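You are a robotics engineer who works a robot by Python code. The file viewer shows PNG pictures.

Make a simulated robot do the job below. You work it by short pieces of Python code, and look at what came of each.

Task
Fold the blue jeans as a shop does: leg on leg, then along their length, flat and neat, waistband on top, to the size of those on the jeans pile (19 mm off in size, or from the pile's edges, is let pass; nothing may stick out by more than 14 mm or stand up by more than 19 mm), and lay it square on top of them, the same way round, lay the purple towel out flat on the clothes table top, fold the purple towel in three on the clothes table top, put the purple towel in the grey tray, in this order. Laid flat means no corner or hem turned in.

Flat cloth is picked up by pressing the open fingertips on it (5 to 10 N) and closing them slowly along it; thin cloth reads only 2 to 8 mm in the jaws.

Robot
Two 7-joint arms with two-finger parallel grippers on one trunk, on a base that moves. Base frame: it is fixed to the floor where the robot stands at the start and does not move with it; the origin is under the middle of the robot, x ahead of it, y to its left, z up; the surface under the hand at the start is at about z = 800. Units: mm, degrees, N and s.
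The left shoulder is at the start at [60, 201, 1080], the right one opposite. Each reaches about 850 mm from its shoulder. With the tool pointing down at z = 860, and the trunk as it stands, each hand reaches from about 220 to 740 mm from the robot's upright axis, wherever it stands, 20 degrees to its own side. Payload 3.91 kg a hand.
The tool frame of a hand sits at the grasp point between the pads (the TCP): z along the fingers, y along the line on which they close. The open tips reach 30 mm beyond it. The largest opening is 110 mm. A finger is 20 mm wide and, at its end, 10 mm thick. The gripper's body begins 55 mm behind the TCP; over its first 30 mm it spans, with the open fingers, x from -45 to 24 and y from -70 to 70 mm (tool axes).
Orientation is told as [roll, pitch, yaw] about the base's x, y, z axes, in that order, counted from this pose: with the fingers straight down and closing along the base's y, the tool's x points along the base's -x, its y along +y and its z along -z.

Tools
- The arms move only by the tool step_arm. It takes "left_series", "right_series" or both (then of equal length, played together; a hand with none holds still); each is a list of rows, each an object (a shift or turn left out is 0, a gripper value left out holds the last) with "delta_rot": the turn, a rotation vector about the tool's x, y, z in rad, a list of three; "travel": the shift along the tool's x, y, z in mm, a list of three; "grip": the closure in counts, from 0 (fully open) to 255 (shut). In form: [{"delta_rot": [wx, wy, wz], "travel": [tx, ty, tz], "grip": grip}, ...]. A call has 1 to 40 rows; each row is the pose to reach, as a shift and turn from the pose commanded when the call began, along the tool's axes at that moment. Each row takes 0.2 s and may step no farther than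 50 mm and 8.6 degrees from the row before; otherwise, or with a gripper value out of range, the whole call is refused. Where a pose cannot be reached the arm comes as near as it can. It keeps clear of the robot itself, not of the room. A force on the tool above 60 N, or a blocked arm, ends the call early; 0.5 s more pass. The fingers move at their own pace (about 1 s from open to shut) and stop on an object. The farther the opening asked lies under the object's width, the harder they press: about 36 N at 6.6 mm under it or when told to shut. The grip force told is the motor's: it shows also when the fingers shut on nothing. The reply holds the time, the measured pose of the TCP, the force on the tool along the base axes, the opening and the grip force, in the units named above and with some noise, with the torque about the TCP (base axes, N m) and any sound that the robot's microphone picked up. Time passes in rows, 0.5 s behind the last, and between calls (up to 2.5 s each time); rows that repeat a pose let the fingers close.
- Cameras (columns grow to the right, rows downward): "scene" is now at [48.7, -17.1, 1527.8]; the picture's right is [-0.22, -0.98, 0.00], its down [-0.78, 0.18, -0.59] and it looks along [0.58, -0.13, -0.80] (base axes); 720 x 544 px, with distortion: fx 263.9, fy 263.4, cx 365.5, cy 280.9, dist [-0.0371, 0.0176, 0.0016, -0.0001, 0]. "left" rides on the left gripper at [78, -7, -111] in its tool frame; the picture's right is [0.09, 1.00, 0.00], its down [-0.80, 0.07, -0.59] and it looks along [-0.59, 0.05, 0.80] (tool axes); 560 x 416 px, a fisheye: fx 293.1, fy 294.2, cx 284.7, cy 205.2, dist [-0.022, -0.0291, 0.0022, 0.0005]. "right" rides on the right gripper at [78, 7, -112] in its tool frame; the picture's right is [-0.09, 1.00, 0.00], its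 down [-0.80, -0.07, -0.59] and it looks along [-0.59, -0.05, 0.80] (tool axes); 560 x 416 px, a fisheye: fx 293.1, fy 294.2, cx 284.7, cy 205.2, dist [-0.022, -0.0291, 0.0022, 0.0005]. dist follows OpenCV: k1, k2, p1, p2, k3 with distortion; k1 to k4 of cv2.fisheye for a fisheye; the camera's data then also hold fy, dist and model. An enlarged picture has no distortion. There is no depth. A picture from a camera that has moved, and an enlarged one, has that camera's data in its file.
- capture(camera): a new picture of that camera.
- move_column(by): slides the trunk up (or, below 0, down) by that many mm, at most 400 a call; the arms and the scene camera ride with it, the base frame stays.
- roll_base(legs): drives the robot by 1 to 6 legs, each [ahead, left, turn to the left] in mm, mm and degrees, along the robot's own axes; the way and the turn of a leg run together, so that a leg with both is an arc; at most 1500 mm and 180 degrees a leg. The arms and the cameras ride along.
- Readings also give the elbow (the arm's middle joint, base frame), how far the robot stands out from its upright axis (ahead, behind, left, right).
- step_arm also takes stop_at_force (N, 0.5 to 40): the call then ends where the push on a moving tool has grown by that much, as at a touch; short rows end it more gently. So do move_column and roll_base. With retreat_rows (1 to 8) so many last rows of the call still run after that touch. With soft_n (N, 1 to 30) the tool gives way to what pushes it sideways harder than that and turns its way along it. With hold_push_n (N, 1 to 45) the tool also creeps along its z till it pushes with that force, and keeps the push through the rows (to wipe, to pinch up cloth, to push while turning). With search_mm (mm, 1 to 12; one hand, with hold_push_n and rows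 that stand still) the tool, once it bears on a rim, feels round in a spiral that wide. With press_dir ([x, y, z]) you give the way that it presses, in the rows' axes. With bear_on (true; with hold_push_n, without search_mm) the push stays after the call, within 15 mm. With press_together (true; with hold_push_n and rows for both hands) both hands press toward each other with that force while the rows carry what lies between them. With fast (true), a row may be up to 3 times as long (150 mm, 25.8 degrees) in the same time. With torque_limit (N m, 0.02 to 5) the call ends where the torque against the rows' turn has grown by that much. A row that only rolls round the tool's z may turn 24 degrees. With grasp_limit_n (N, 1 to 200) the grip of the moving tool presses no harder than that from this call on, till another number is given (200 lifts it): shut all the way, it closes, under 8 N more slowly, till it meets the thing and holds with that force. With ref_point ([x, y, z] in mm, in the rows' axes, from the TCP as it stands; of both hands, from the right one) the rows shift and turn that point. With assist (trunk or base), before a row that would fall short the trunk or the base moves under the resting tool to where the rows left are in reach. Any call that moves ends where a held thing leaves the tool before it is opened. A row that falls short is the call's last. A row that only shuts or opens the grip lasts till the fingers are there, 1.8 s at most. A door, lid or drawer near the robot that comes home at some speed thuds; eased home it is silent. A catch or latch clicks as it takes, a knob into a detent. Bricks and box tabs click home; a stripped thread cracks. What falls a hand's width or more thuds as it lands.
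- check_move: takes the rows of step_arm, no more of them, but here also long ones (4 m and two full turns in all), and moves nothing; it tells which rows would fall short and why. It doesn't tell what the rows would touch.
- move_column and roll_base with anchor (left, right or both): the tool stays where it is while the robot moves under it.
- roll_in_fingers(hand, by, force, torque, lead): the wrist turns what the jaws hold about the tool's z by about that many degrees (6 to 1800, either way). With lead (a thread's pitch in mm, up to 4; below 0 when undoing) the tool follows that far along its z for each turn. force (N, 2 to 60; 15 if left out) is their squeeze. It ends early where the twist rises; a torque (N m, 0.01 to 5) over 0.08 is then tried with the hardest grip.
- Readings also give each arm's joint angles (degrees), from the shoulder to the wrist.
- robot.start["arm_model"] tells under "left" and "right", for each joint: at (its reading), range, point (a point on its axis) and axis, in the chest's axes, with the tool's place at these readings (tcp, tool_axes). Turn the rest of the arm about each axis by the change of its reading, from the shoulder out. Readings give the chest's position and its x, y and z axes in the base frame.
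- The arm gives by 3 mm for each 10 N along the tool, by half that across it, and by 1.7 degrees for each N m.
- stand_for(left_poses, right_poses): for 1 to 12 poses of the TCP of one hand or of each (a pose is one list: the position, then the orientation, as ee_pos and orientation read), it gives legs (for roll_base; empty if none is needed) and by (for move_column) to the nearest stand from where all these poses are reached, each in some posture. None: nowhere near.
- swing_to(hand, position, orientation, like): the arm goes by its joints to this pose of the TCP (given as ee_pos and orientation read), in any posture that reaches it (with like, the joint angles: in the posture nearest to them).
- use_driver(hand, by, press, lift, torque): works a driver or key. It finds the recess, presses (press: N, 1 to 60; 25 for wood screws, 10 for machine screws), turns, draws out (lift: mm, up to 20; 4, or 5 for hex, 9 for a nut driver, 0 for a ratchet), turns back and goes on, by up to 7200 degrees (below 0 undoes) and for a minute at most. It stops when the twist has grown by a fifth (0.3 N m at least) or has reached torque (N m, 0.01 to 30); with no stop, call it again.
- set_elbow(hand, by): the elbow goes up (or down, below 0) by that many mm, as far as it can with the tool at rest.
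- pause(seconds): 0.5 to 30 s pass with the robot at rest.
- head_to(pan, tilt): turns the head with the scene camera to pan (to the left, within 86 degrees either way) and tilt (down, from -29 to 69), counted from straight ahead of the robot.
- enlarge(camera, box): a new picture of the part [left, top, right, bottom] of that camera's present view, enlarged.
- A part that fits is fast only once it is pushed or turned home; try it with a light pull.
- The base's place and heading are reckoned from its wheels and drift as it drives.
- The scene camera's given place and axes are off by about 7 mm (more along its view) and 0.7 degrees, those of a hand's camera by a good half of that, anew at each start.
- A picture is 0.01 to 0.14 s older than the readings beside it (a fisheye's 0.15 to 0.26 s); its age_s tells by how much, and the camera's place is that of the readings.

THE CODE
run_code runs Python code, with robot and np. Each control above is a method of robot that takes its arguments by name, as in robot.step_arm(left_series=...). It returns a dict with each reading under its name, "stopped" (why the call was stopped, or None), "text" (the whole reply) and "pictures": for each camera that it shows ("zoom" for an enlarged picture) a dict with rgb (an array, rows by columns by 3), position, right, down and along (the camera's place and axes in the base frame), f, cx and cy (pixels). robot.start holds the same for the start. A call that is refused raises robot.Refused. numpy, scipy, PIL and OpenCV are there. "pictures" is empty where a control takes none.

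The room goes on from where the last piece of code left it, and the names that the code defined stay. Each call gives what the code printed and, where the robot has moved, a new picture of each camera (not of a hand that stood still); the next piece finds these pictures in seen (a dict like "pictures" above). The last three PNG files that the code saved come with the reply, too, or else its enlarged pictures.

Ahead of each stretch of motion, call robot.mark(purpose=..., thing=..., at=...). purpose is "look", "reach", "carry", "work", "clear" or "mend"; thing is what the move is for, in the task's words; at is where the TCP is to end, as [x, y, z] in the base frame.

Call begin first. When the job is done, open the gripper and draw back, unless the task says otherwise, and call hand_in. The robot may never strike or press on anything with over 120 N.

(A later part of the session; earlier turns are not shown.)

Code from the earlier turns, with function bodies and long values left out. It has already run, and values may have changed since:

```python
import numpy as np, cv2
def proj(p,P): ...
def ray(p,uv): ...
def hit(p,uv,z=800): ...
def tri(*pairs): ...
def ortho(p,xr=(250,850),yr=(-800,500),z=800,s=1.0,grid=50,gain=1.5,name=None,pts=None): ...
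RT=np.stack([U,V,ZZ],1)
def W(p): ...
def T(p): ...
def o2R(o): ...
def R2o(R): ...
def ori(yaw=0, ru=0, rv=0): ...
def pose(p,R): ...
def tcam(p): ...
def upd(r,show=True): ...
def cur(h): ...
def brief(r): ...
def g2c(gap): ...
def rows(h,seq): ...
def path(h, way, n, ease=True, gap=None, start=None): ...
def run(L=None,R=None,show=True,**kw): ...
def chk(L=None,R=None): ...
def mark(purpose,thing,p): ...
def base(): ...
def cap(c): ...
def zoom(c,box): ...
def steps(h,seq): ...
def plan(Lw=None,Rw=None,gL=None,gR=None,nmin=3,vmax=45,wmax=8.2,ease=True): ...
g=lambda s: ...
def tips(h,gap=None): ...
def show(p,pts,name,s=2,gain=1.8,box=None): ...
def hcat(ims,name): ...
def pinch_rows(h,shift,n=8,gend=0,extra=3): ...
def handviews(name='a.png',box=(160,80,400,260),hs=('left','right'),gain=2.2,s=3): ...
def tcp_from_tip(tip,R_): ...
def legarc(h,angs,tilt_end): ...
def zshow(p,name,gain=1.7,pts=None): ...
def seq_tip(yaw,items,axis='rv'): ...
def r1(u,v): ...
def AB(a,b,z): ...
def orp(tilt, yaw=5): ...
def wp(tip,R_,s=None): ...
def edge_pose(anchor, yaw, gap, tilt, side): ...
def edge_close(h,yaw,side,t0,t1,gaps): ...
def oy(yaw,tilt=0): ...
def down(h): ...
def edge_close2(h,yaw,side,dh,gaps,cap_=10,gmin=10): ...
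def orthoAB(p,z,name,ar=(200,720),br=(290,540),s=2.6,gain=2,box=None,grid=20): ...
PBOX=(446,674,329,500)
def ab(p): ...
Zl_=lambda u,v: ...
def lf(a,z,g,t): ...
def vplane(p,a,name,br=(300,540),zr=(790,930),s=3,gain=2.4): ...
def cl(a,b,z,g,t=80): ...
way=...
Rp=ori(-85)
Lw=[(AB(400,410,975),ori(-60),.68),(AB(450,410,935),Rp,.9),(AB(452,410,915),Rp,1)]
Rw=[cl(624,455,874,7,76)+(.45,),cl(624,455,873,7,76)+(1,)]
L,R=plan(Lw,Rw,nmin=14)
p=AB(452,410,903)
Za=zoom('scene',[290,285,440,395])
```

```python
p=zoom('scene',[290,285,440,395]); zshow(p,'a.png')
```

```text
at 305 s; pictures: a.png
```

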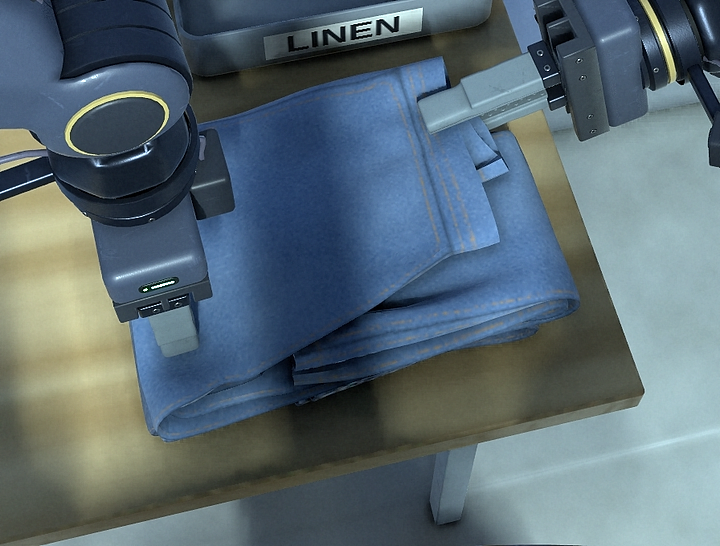

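```python
mark('clear','blue jeans',cl(715,455,915,22,76)[0])
R=[cl(624,455,875,14,76)+(14,),cl(624,455,877,22,76)+(22,),cl(625,455,878,22,76)+(22,)]
for a,z in [(630,879),(640,881),(654,884),(670,889),(686,896),(700,904),(710,911),(715,915)]:
    R.append(cl(a,455,z,22,76)+(22,))
print(steps('right',R)); chk(R=R)
r=run(R=R)
p=zoom('scene',[290,285,440,395]); zshow(p,'a.png')
orthoAB(p,880,'b.png',ar=(400,720),box=PBOX)
q=cap('right'); zshow(q,'c.png',2.2)
```

```text
[np.float64(17.464249196573036), np.float64(0.14142134726242092)]
every row is in reach
t 307.9 stopped: None
  left [ 448.1 -415.2  892.4] ypr [-85.1   0.2  -0.5] F [-1.3  0.8 15.9] gap 69.7 gf 0.1 q [1, 49, 37, 118, -63, 53, -4]
  right [ 518.  -699.4  932.2] ypr [19.4 75.1 18.8] F [ 0.2 -0.2  0.2] gap 21.6 gf 0.1 q [50, 51, 24, 89, 26, 80, -46]
  > right joints allow a turn about the tool's z of: [240.0, -190.0]
at 308 s; pictures: scene, right, a.png, b.png, c.png
```

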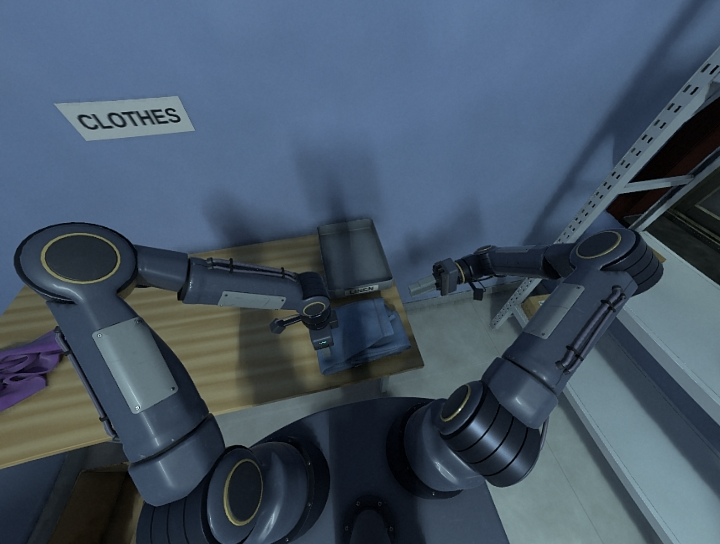

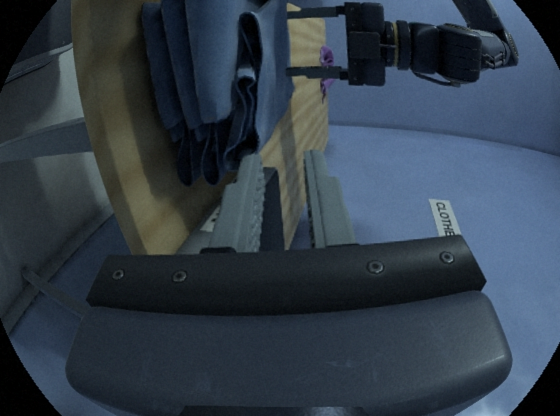

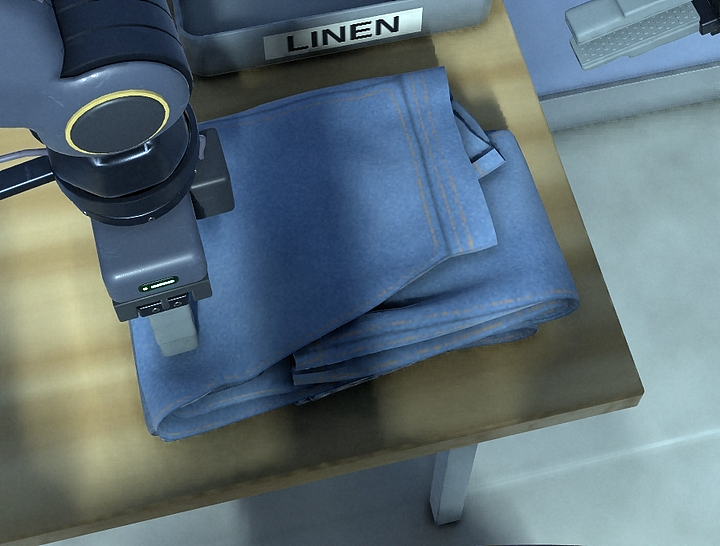

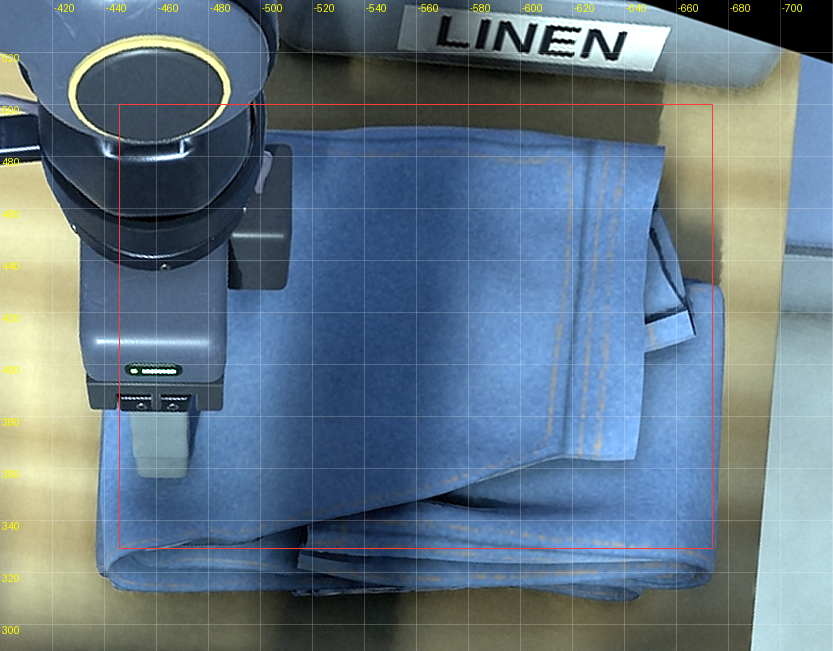

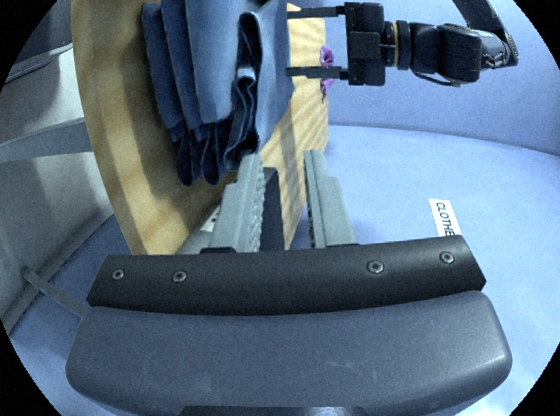

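```python
q=zoom('right',[120,0,340,200]); zshow(q,'a.png',2.4)
vplane(q,650,'b.png',s=4,gain=2.6,br=(330,540),zr=(795,925))
print(q['position'],ab(q['position']))
```

```text
[ 448.70492878 -811.91806661  966.        ] [847.9 376.2 966. ]
at 308 s; pictures: a.png, b.png
```

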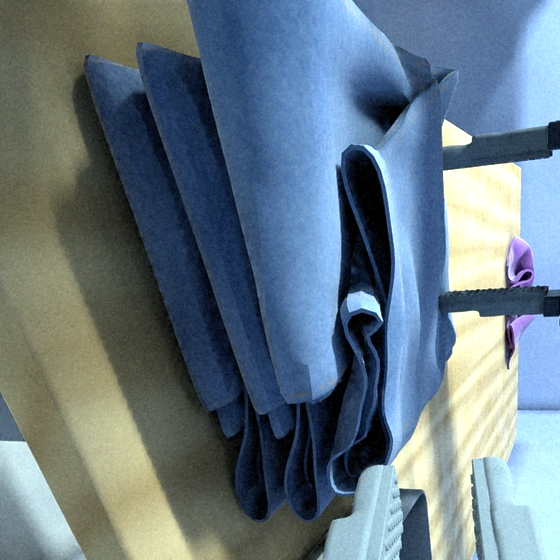

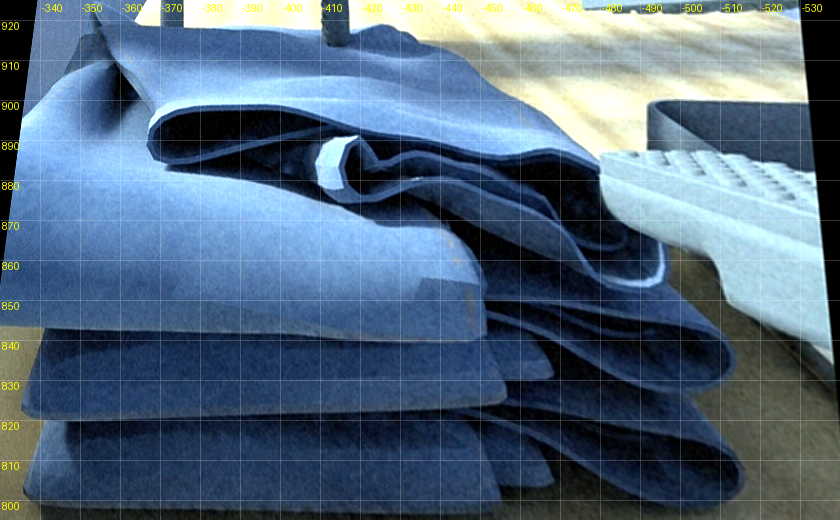

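```python
Rr=oy(95,0)
tgt=AB(700,388,905)
L,R=plan(Rw=[wp(tgt,Rr)],gR=60,nmin=10)
print(len(R)); chk(R=R)
for pp,RR,g in R:
    Rt=RT.T@RR
    t=np.array([pp+Rt@np.array([x,s*40,30]) for s in(-1,1) for x in(-10,10)])
    print(np.round(ab(t[np.argmin(t[:,2])])), end=' ')
```

```text
24
every row is in reach
[723. 445. 886.] [723. 444. 885.] [723. 443. 885.] [724. 442. 884.] [724. 441. 884.] [725. 440. 883.] [726. 438. 883.] [726. 437. 882.] [727. 436. 882.] [728. 435. 882.] [728. 434. 883.] [727. 434. 884.] [727. 433. 886.] [726. 433. 888.] [724. 432. 891.] [722. 432. 893.] [720. 431. 896.] [718. 430. 898.] [716. 430. 900.] [714. 429. 901.] [713. 429. 902.] [712. 429. 904.] [711. 428. 904.] [690. 428. 905.]
at 308 s; pictures: scene
```

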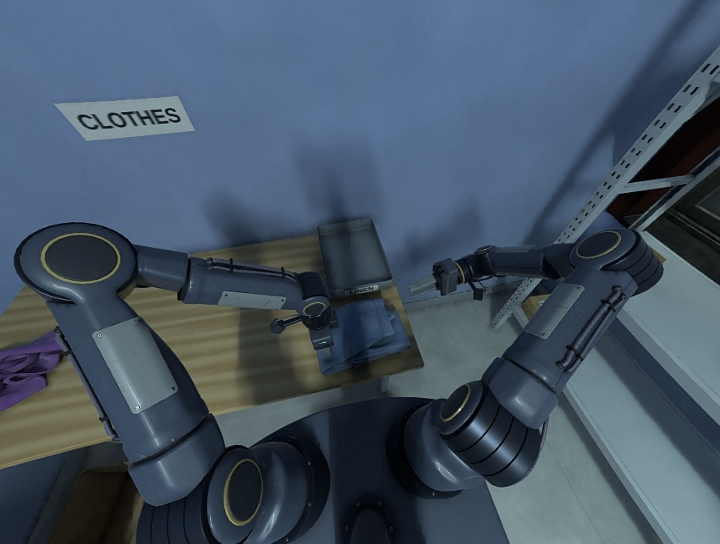

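```python
tgt=AB(700,388,880)
L,R=plan(Rw=[wp(tgt,Rr)],gR=60,nmin=10)
mark('reach','blue jeans',R[-1][0])
r=run(R=R)
q=cap('right'); 
orthoAB(q,865,'a.png',ar=(520,740),br=(290,520),s=3.2,gain=2.4,grid=10)
p=zoom('scene',[290,285,440,395]); zshow(p,'b.png')
print(ab(q['position']))
```

```text
t 313.2 stopped: None
  left [ 448.1 -415.   892.4] ypr [-85.1   0.1  -0.5] F [-1.6  0.4 15.8] gap 69.7 gf 0.1 q [1, 49, 37, 118, -63, 53, -4]
  right [ 448.2 -662.6  911. ] ypr [95.   0.3 -0.1] F [ 0.4 -0.   0.4] gap 59.6 gf 0.1 q [15, 26, 19, 126, -46, 40, -55]
  > right joints allow a turn about the tool's z of: [330.0, -130.0]
[ 777.8  381.2 1021.8]
at 313 s; pictures: scene, right, a.png, b.png
```

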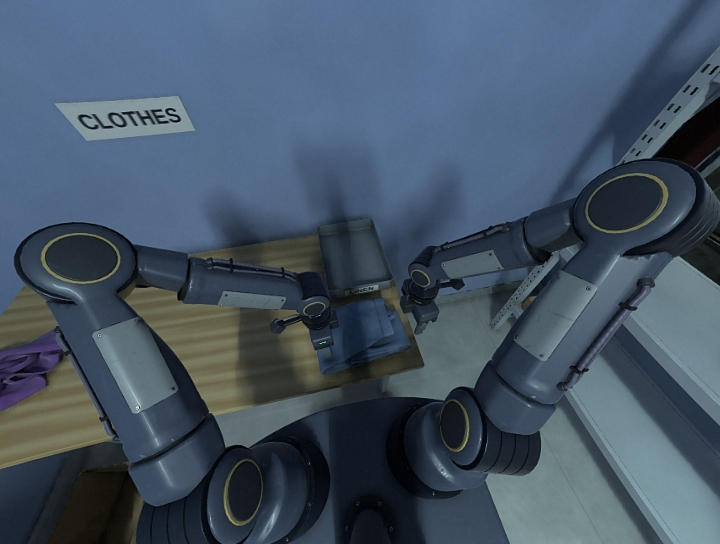

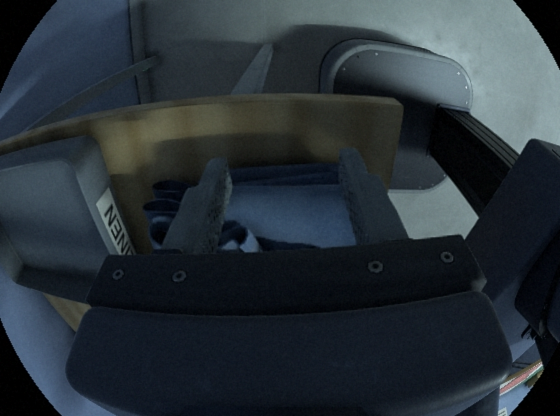

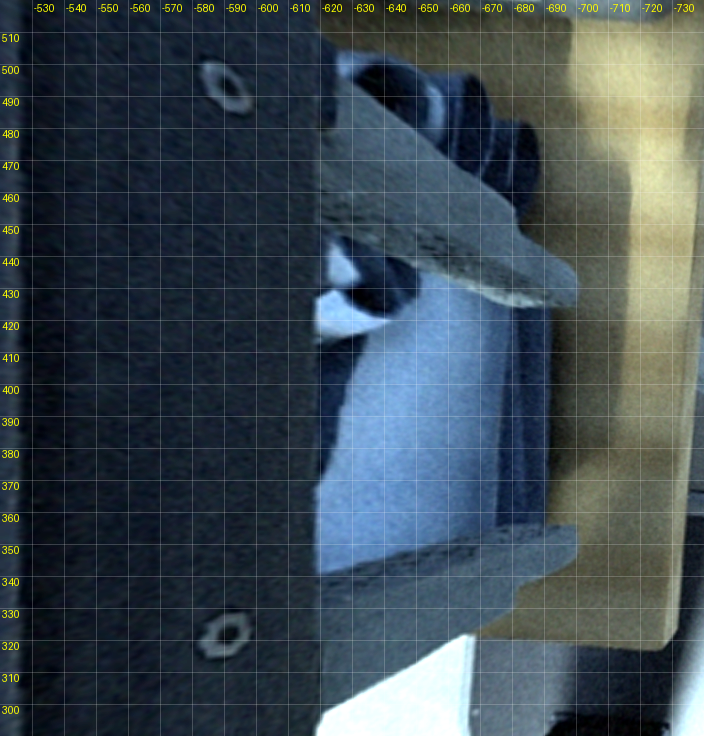

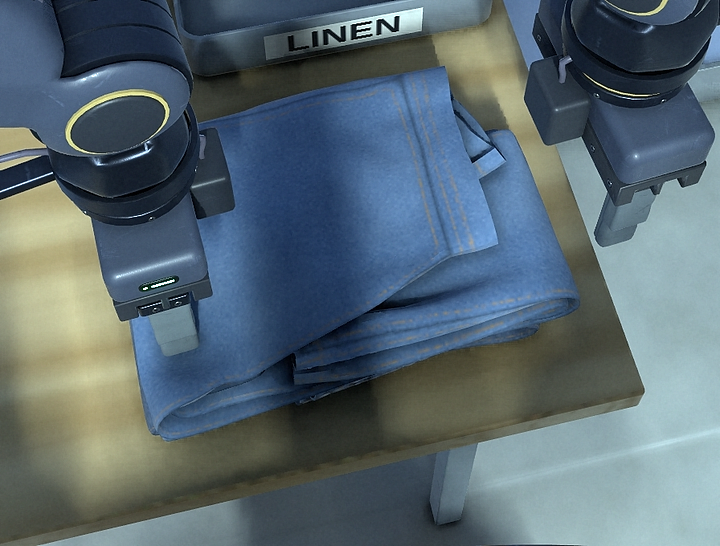

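```python
way=[wp(AB(690,388,856),Rr,0.4),wp(AB(681,388,850),Rr,0.6),wp(AB(666,388,851),Rr,1.0)]
R=path('right',way,10,gap=60)
mark('work','blue jeans',R[-1][0])
r=run(R=R)
p=zoom('scene',[290,285,440,395]); zshow(p,'a.png')
orthoAB(p,880,'b.png',ar=(400,720),box=PBOX)
```

```text
t 315.5 stopped: None
  left [ 448.  -415.2  891.9] ypr [-85.1   0.4  -0.6] F [ 0.4  2.3 17. ] gap 69.7 gf 0.0 q [1, 49, 37, 118, -63, 53, -3]
  right [ 444.4 -633.2  881.4] ypr [94.6 -0.6 -0. ] F [ 0.7 -8.5  4.2] gap 59.6 gf 0.1 q [9, 32, 16, 127, -54, 37, -41]
  > right joints allow a turn about the tool's z of: [320.0, -140.0]
at 316 s; pictures: scene, right, a.png, b.png
```

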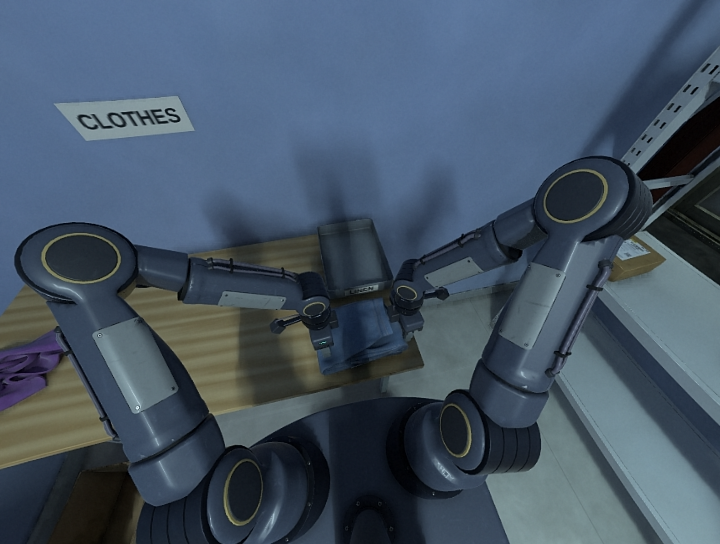

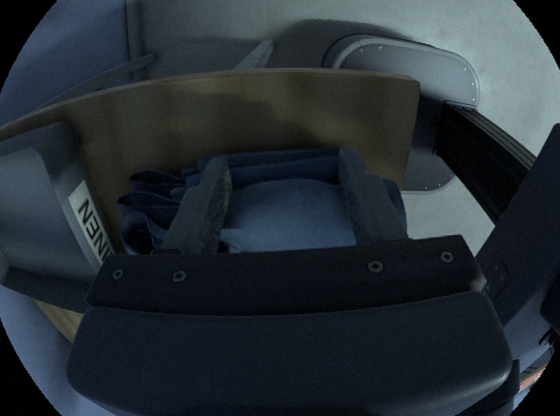

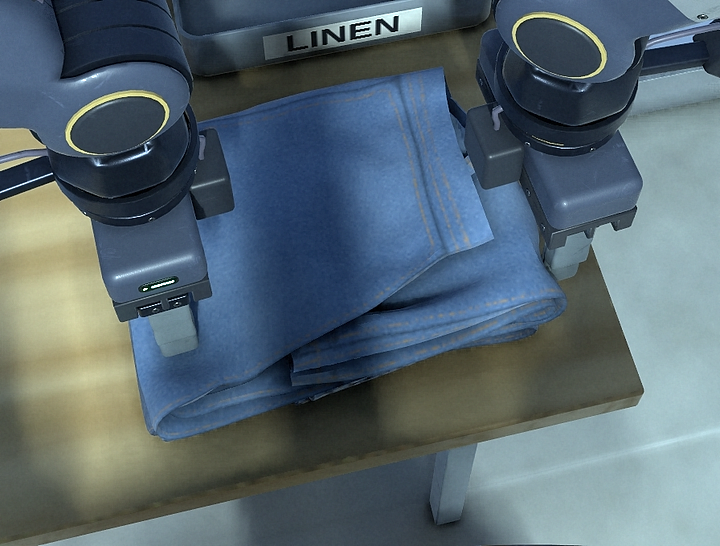

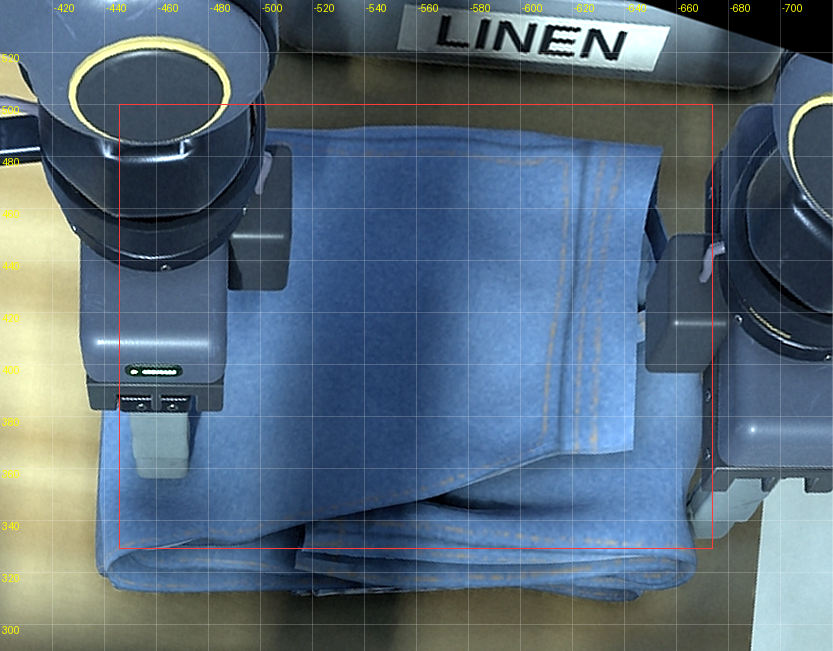

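```python
way=[wp(AB(668,386,858),Rr,0.25),wp(AB(665,384,872),Rr,0.55),wp(AB(657,382,874),Rr,0.78),wp(AB(650,381,867),Rr,1.0)]
R=path('right',way,9,gap=lambda s:60-4*s)
mark('work','blue jeans',AB(650,381,890))
r=run(R=R)
pp,RR=cur('right')
r=run(R=[(tcp_from_tip(AB(650,381,867),Rr),Rr,None)]*7,hold_push_n=14)
p=zoom('scene',[290,285,440,395]); zshow(p,'a.png')
orthoAB(p,880,'b.png',ar=(400,720),box=PBOX)
```

```text
t 317.9 stopped: None
  left [ 448.  -415.1  892.1] ypr [-85.1   0.3  -0.6] F [ 0.2  1.3 17.1] gap 69.7 gf 0.1 q [1, 49, 37, 118, -63, 53, -3]
  right [ 435.2 -611.4  896.5] ypr [95.4  0.4  0. ] F [ 0.3 -1.6  1.8] gap 55.7 gf 0.0 q [7, 31, 19, 128, -51, 38, -41]
  > right joints allow a turn about the tool's z of: [320.0, -150.0]
t 319.7 stopped: None
  left [ 448.  -415.   891.2] ypr [-85.1   0.3  -0.6] F [ 0.8  0.8 14.2] gap 69.7 gf 0.1 q [1, 49, 37, 118, -63, 53, -3]
  right [ 436.3 -614.2  879.1] ypr [94.9  0.   0. ] F [-0.8 -2.6  8.6] gap 55.7 gf 0.1 q [6, 34, 16, 128, -55, 36, -37]
  > right joints allow a turn about the tool's z of: [320.0, -150.0]
at 320 s; pictures: scene, right, a.png, b.png
```

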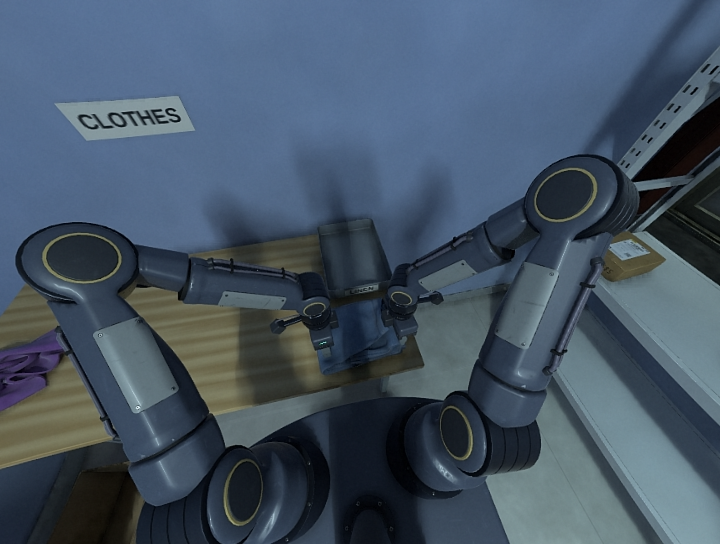

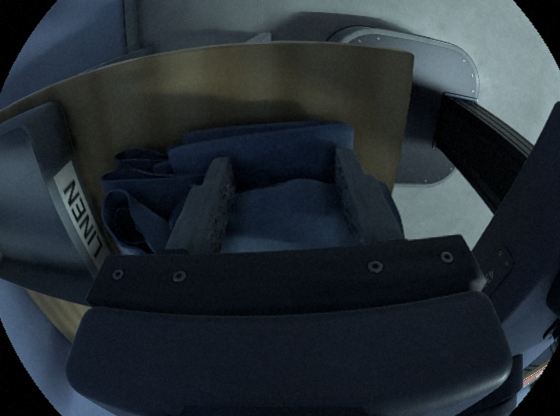

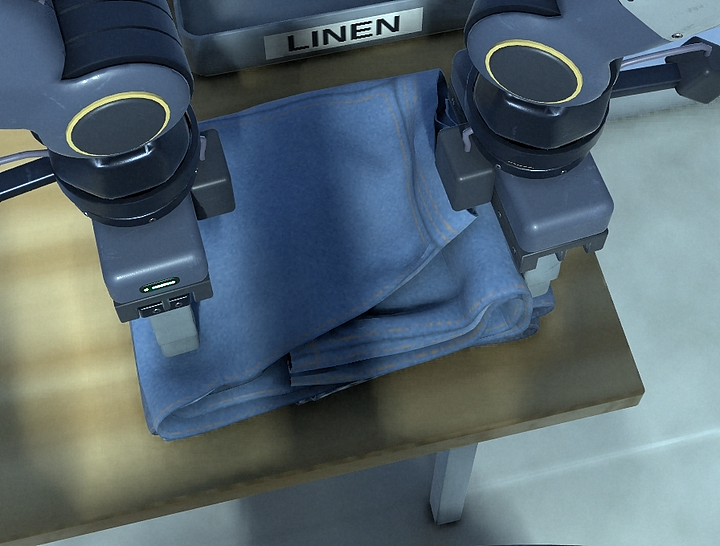

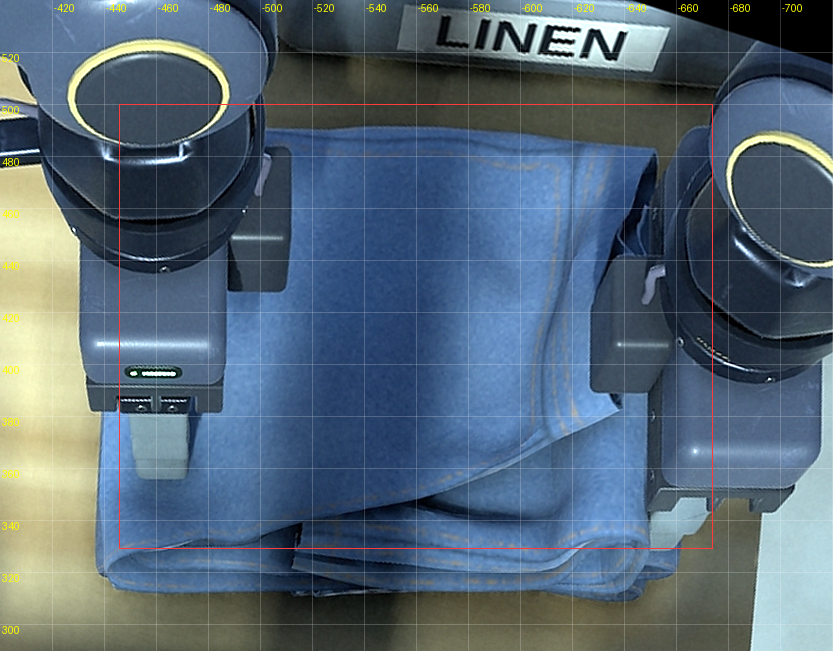

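```python
way=[wp(AB(654,381,854),Rr,0.2),wp(AB(674,381,866),Rr,0.55),wp(AB(682,381,905),Rr,1.0)]
R=path('right',way,8,gap=56)
mark('mend','blue jeans',R[-1][0])
r=run(R=R)
p=zoom('scene',[290,285,440,395]); zshow(p,'a.png')
orthoAB(p,880,'b.png',ar=(400,720),box=PBOX)
q=cap('right'); orthoAB(q,865,'c.png',ar=(520,740),br=(290,520),s=3.2,gain=2.8,grid=10); print(ab(q['position']))
```

```text
t 322.2 stopped: None
  left [ 448.2 -414.9  892.1] ypr [-85.1   0.2  -0.6] F [-0.3  0.2 17.1] gap 69.7 gf 0.0 q [1, 49, 37, 118, -63, 53, -3]
  right [ 440.2 -646.5  931.7] ypr [95.4  0.   0. ] F [ 0.1 -0.1  0.1] gap 55.7 gf 0.1 q [14, 23, 22, 126, -43, 44, -54]
  > right joints allow a turn about the tool's z of: [330.0, -140.0]
[ 760.7  375.4 1042.8]
at 322 s; pictures: scene, right, a.png, b.png, c.png
```

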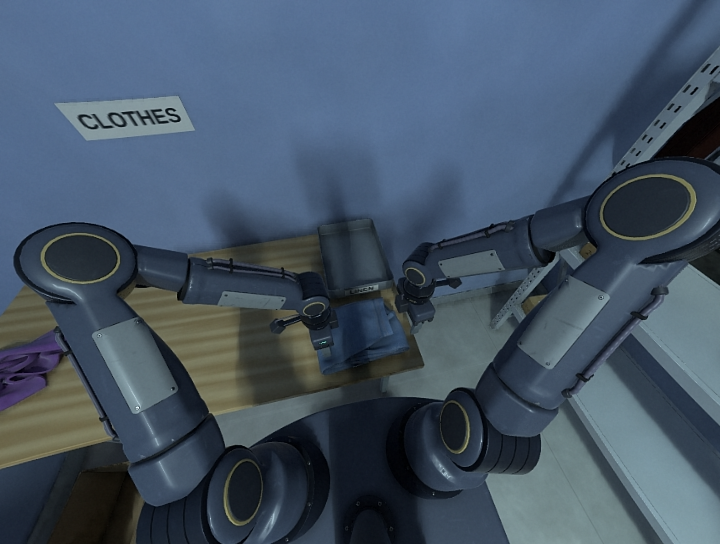

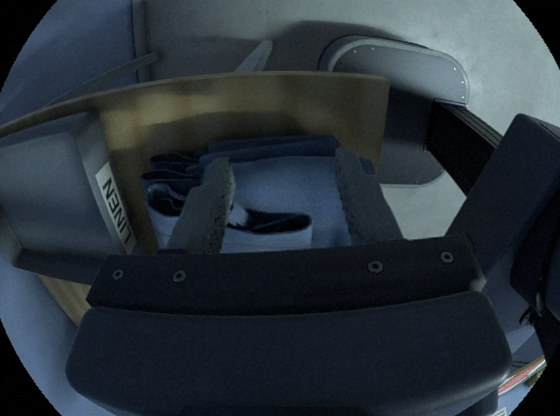

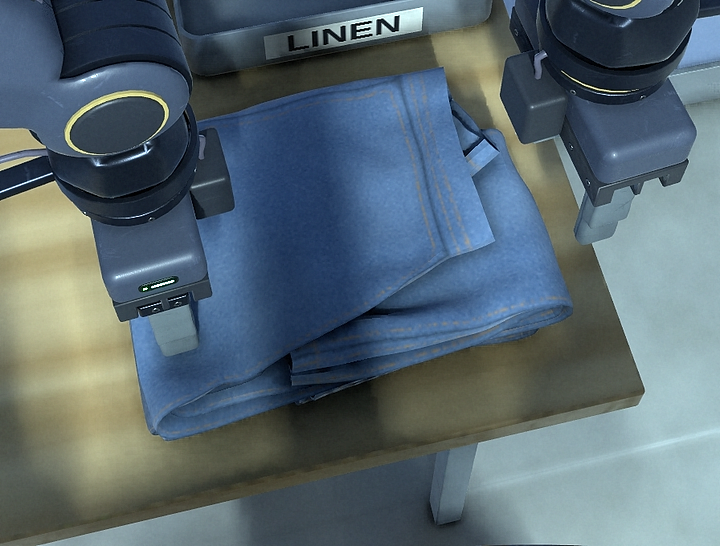

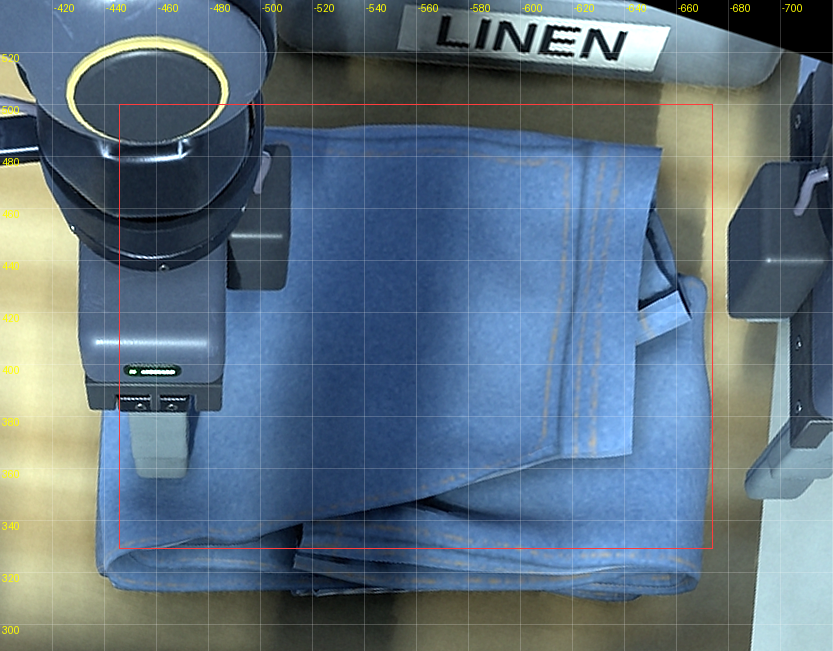

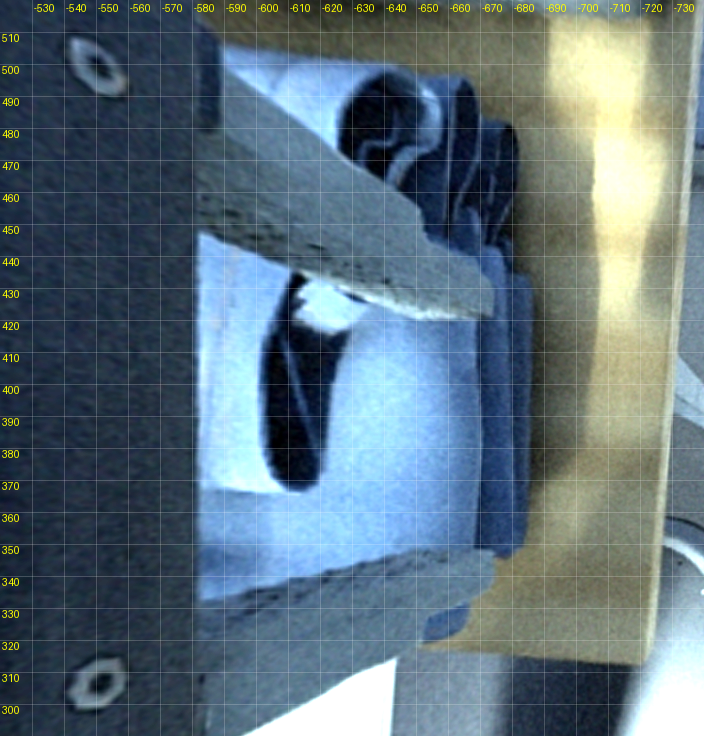

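```python
Rl=oy(-85,0)
print(ab(cur('left')[0]))
Lw=[wp(AB(450,409,884),Rl,0.3),wp(AB(450,378,897),Rl,0.62),wp(AB(450,366,872),Rl,1.0)]
Rw=[wp(AB(662,372,908),Rr,0.3),wp(AB(645,366,900),Rr,0.6),wp(AB(644,366,868),Rr,1.0)]
L=path('left',Lw,10,gap=lambda s:70-20*np.clip((s-0.3)/0.3,0,1)); R=path('right',Rw,10,gap=42)
mark('work','blue jeans',AB(644,366,888))
r=run(L,R)
try:
    r=run([L[-1][:2]+(None,)]*7,[R[-1][:2]+(None,)]*7,hold_push_n=15)
except robot.Refused as e: print('refused',e)
p=zoom('scene',[290,285,440,395]); zshow(p,'a.png')
orthoAB(p,880,'b.png',ar=(400,720),box=PBOX)
```

```text
[452.4 410.3 892.1]
t 325.1 stopped: None
  left [ 403.7 -416.4  896.1] ypr [-84.8  -0.1   0.5] F [ 0.5 -0.7  1.8] gap 50.1 gf 0.2 q [-2, 46, 38, 125, -62, 50, 3]
  right [ 420.  -610.3  898.1] ypr [94.9 -0.   0.2] F [ 0.4 -0.4  1.5] gap 41.7 gf 0.0 q [6, 29, 18, 131, -52, 38, -38]
  > left joints allow a turn about the tool's z of: [180.0, -280.0]
  > right joints allow a turn about the tool's z of: [320.0, -150.0]
t 326.8 stopped: None
  left [ 403.3 -416.3  891.1] ypr [-84.7  -0.2  -0.3] F [ 0.2  1.3 15. ] gap 49.8 gf 0.0 q [-2, 47, 36, 125, -64, 49, 5]
  right [ 421.  -609.2  891.4] ypr [94.9 -0.1  0.1] F [-1.5 -1.2 15.2] gap 41.4 gf 0.0 q [5, 31, 17, 130, -53, 37, -36]
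  > left joints allow a turn about the tool's z of: [180.0, -280.0]
  > right joints allow a turn about the tool's z of: [320.0, -150.0]
at 327 s; pictures: scene, right, left, a.png, b.png
```

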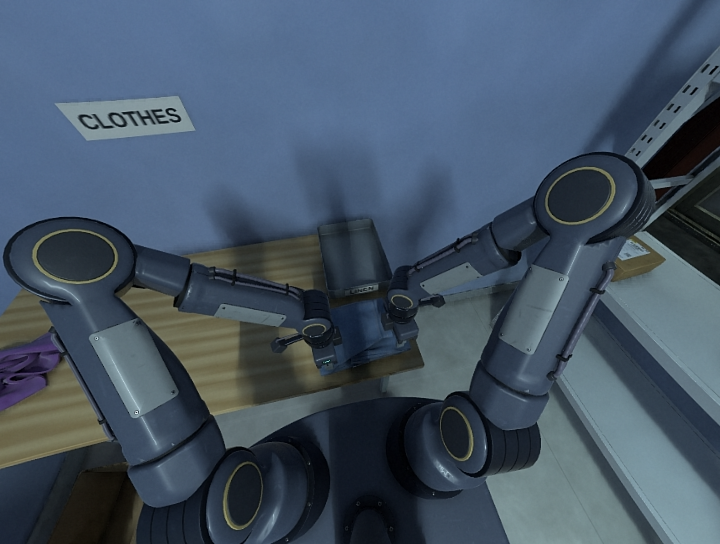

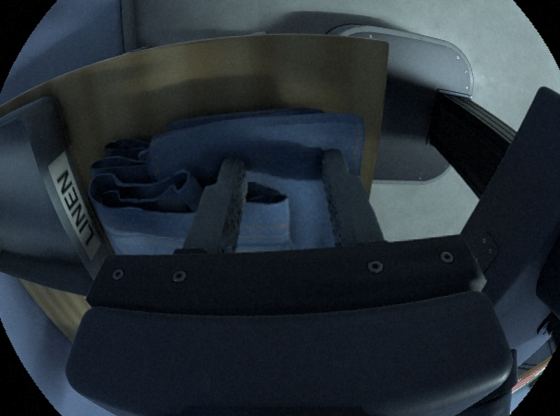

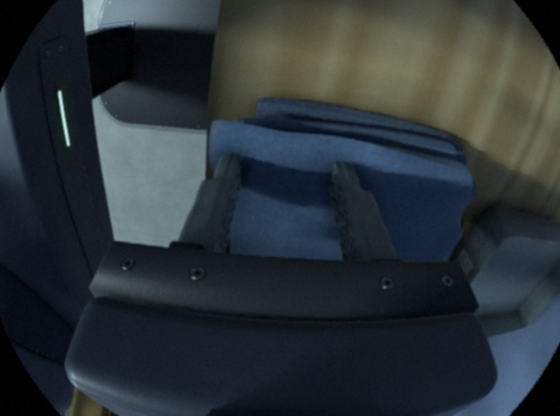

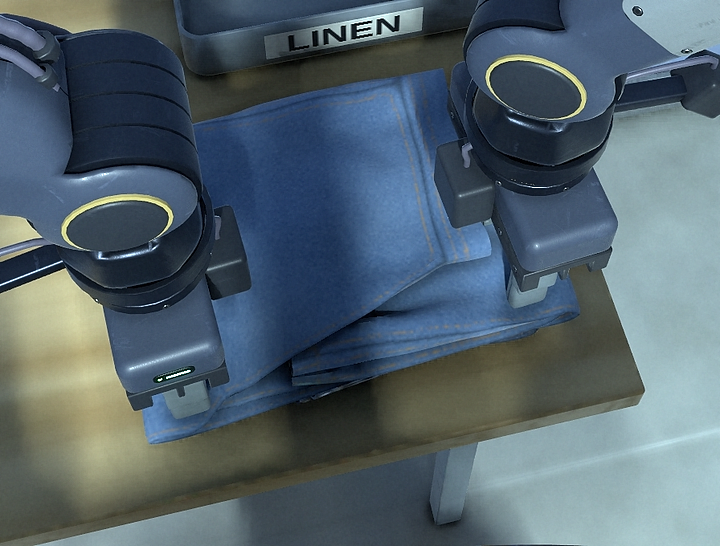

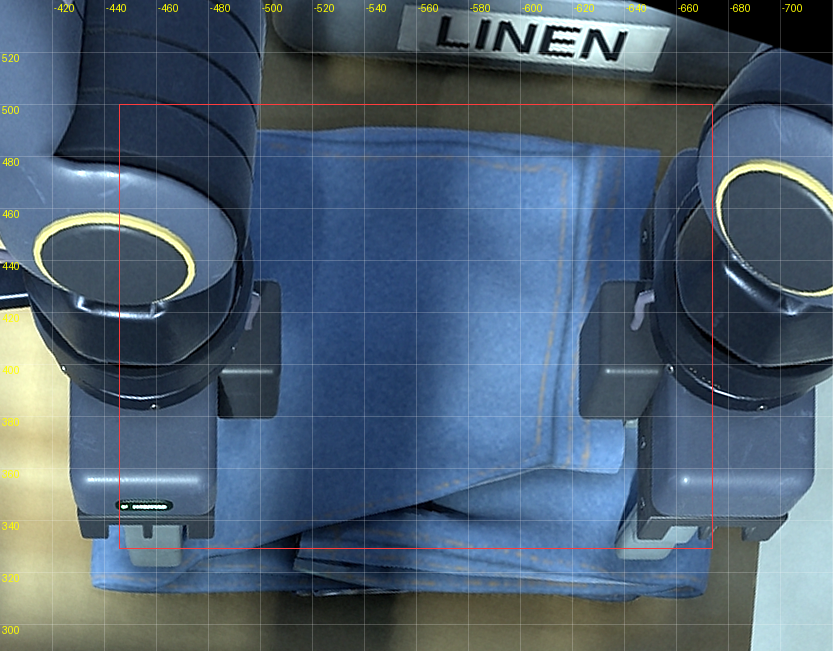

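```python
Lw=[wp(AB(449,366,890),Rl,0.35),wp(AB(400,385,930),Rl,1.0)]
Rw=[wp(AB(644,367,888),Rr,0.25),wp(AB(634,388,908),Rr,0.5),wp(AB(626,398,900),Rr,0.68),wp(AB(626,398,874),Rr,1.0)]
L=path('left',Lw,10,gap=50); R=path('right',Rw,10,gap=42)
mark('work','blue jeans',AB(626,398,898))
r=run(L,R,show=False)
r=run(R=[R[-1][:2]+(None,)]*7,hold_push_n=15)
p=zoom('scene',[290,285,440,395]); zshow(p,'a.png')
orthoAB(p,880,'b.png',ar=(400,720),box=PBOX)
```

```text
t 331.1 stopped: None
  left [ 418.9 -364.9  954.8] ypr [-85.2  -0.    0.4] F [-0.1 -0.8  0.4] gap 50.1 gf 0.0 q [10, 33, 45, 125, -50, 56, -15]
  right [ 451.3 -589.   895.3] ypr [95.3  0.1 -0.3] F [ 0.8  0.  13.5] gap 41.7 gf 0.0 q [3, 34, 18, 124, -51, 40, -38]
  > right joints allow a turn about the tool's z of: [310.0, -150.0]
at 331 s; pictures: scene, right, left, a.png, b.png
```

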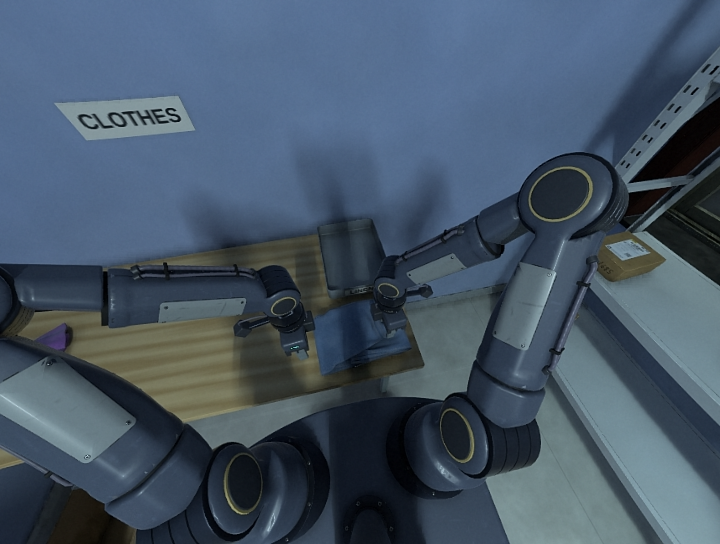

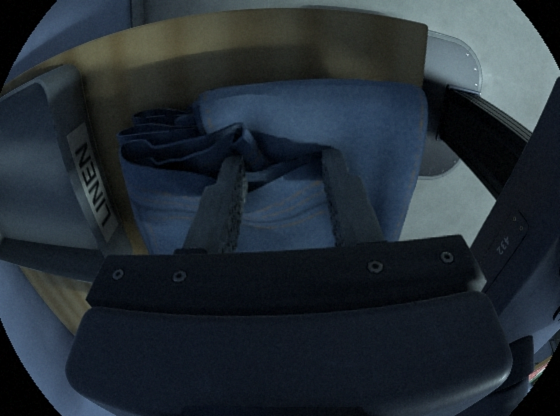

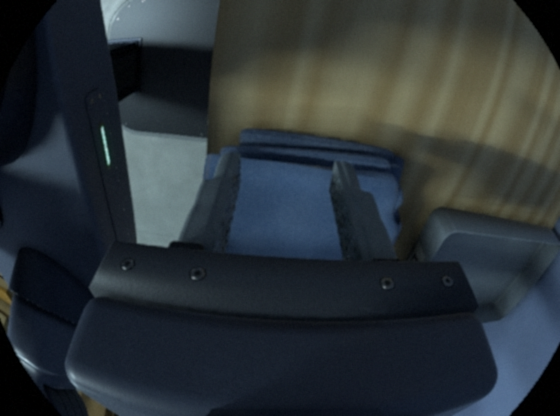

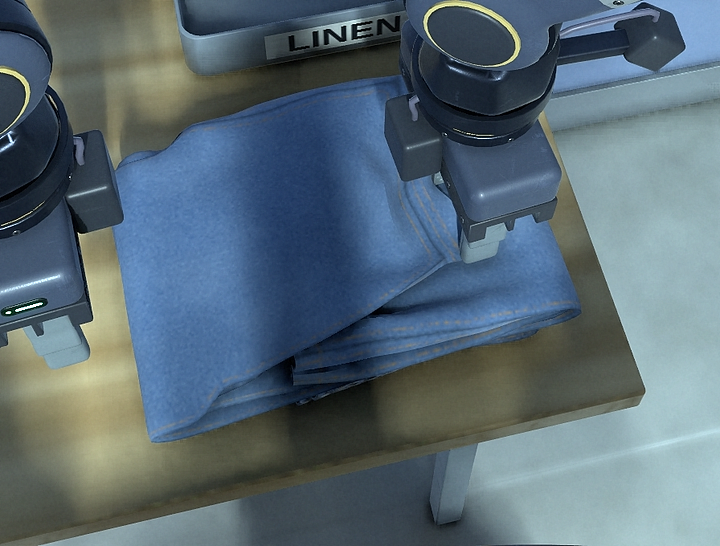

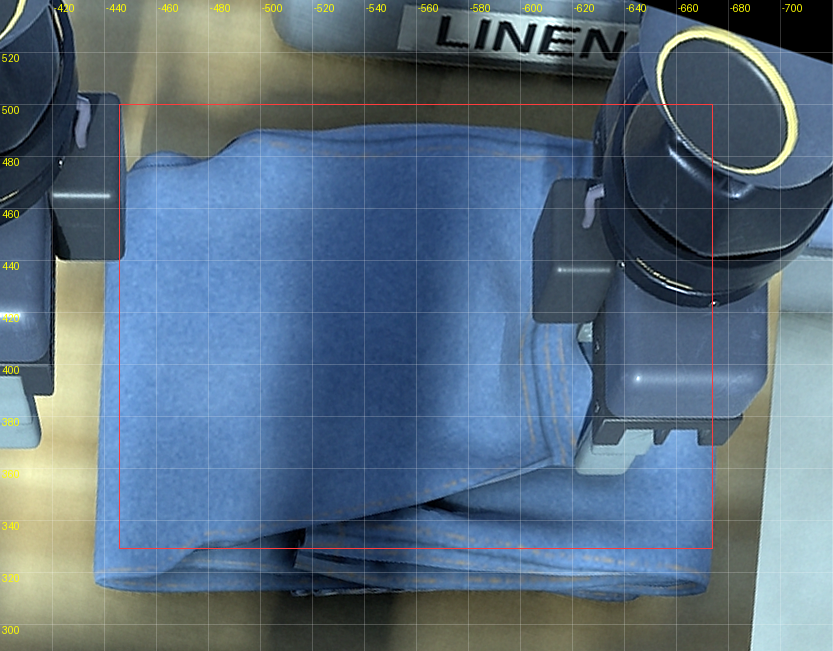

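```python
q=zoom('left',[170,90,430,270]); zshow(q,'a.png',2.4)
print(ab(q['position']))
orthoAB(q,858,'b.png',ar=(380,560),br=(290,530),s=3.2,gain=2.4,grid=10)
```

```text
[ 321.3  379.9 1065.7]
at 331 s; pictures: a.png, b.png
```

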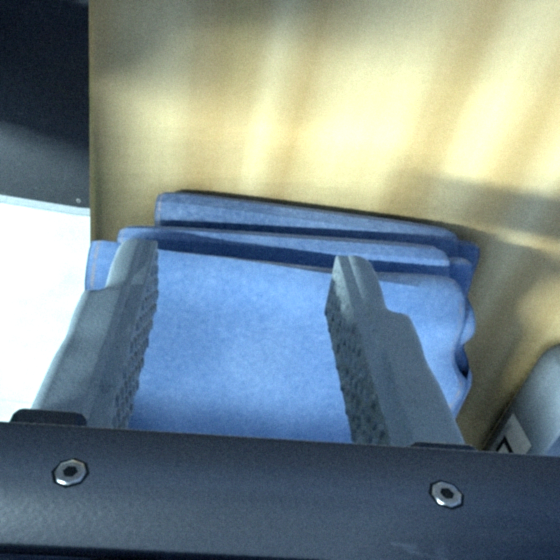

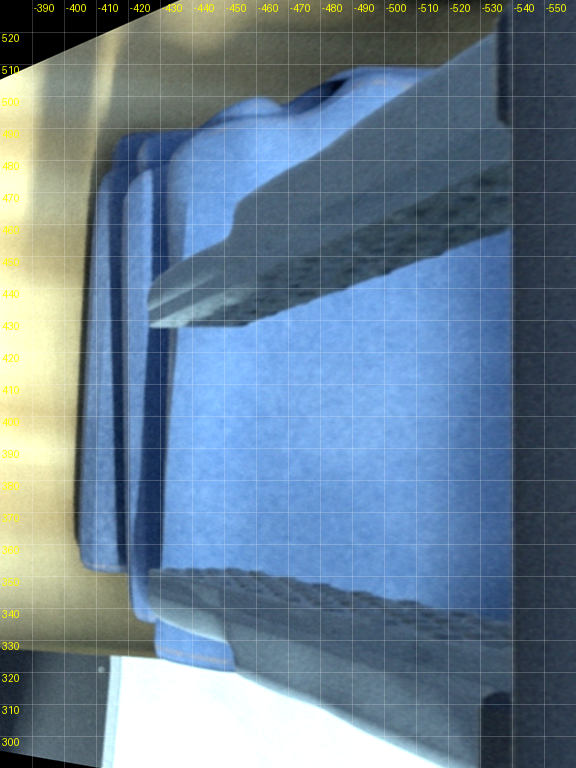

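```python
Rw=[wp(AB(626,399,890),Rr,0.25),wp(AB(626,435,906),Rr,0.5),wp(AB(626,461,896),Rr,0.7),wp(AB(626,462,866),Rr,1.0)]
R=path('right',Rw,9,gap=42)
mark('work','blue jeans',AB(626,462,890))
r=run(R=R,show=False)
r=run(R=[R[-1][:2]+(None,)]*7,hold_push_n=14)
Rw=[wp(AB(626,461,890),Rr,0.22),wp(AB(615,435,915),Rr,0.45),wp(AB(590,385,912),Rr,0.75),wp(AB(585,375,905),Rr,1.0)]
R=path('right',Rw,9,gap=42)
mark('reach','blue jeans',R[-1][0])
r=run(R=R)
p=zoom('scene',[290,285,440,395]); zshow(p,'a.png')
q=zoom('right',[60,20,480,330]); zshow(q,'b.png',2.8)
```

```text
t 334.7 stopped: None
  left [ 418.9 -364.8  955.3] ypr [-85.2  -0.    0.4] F [ 0.1 -0.6  0.4] gap 50.1 gf 0.1 q [10, 33, 45, 125, -50, 56, -15]
  right [ 515.2 -583.6  894.3] ypr [95.   0.   0.8] F [-2.2 -1.5 13.6] gap 42.0 gf 1.2 q [4, 41, 19, 110, -46, 47, -46]
  > right joints allow a turn about the tool's z of: [310.0, -140.0]
t 336.9 stopped: None
  left [ 419.1 -364.9  955.4] ypr [-85.2  -0.    0.5] F [ 0.1 -0.5  0.4] gap 50.1 gf 0.1 q [10, 33, 45, 125, -49, 56, -15]
  right [ 423.5 -549.6  928.9] ypr [95.  -0.1 -0.9] F [ 0.2 -0.4  0.3] gap 41.7 gf 0.1 q [-5, 30, 22, 127, -46, 43, -32]
  > right joints allow a turn about the tool's z of: [310.0, -160.0]
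at 337 s; pictures: scene, right, a.png, b.png
```

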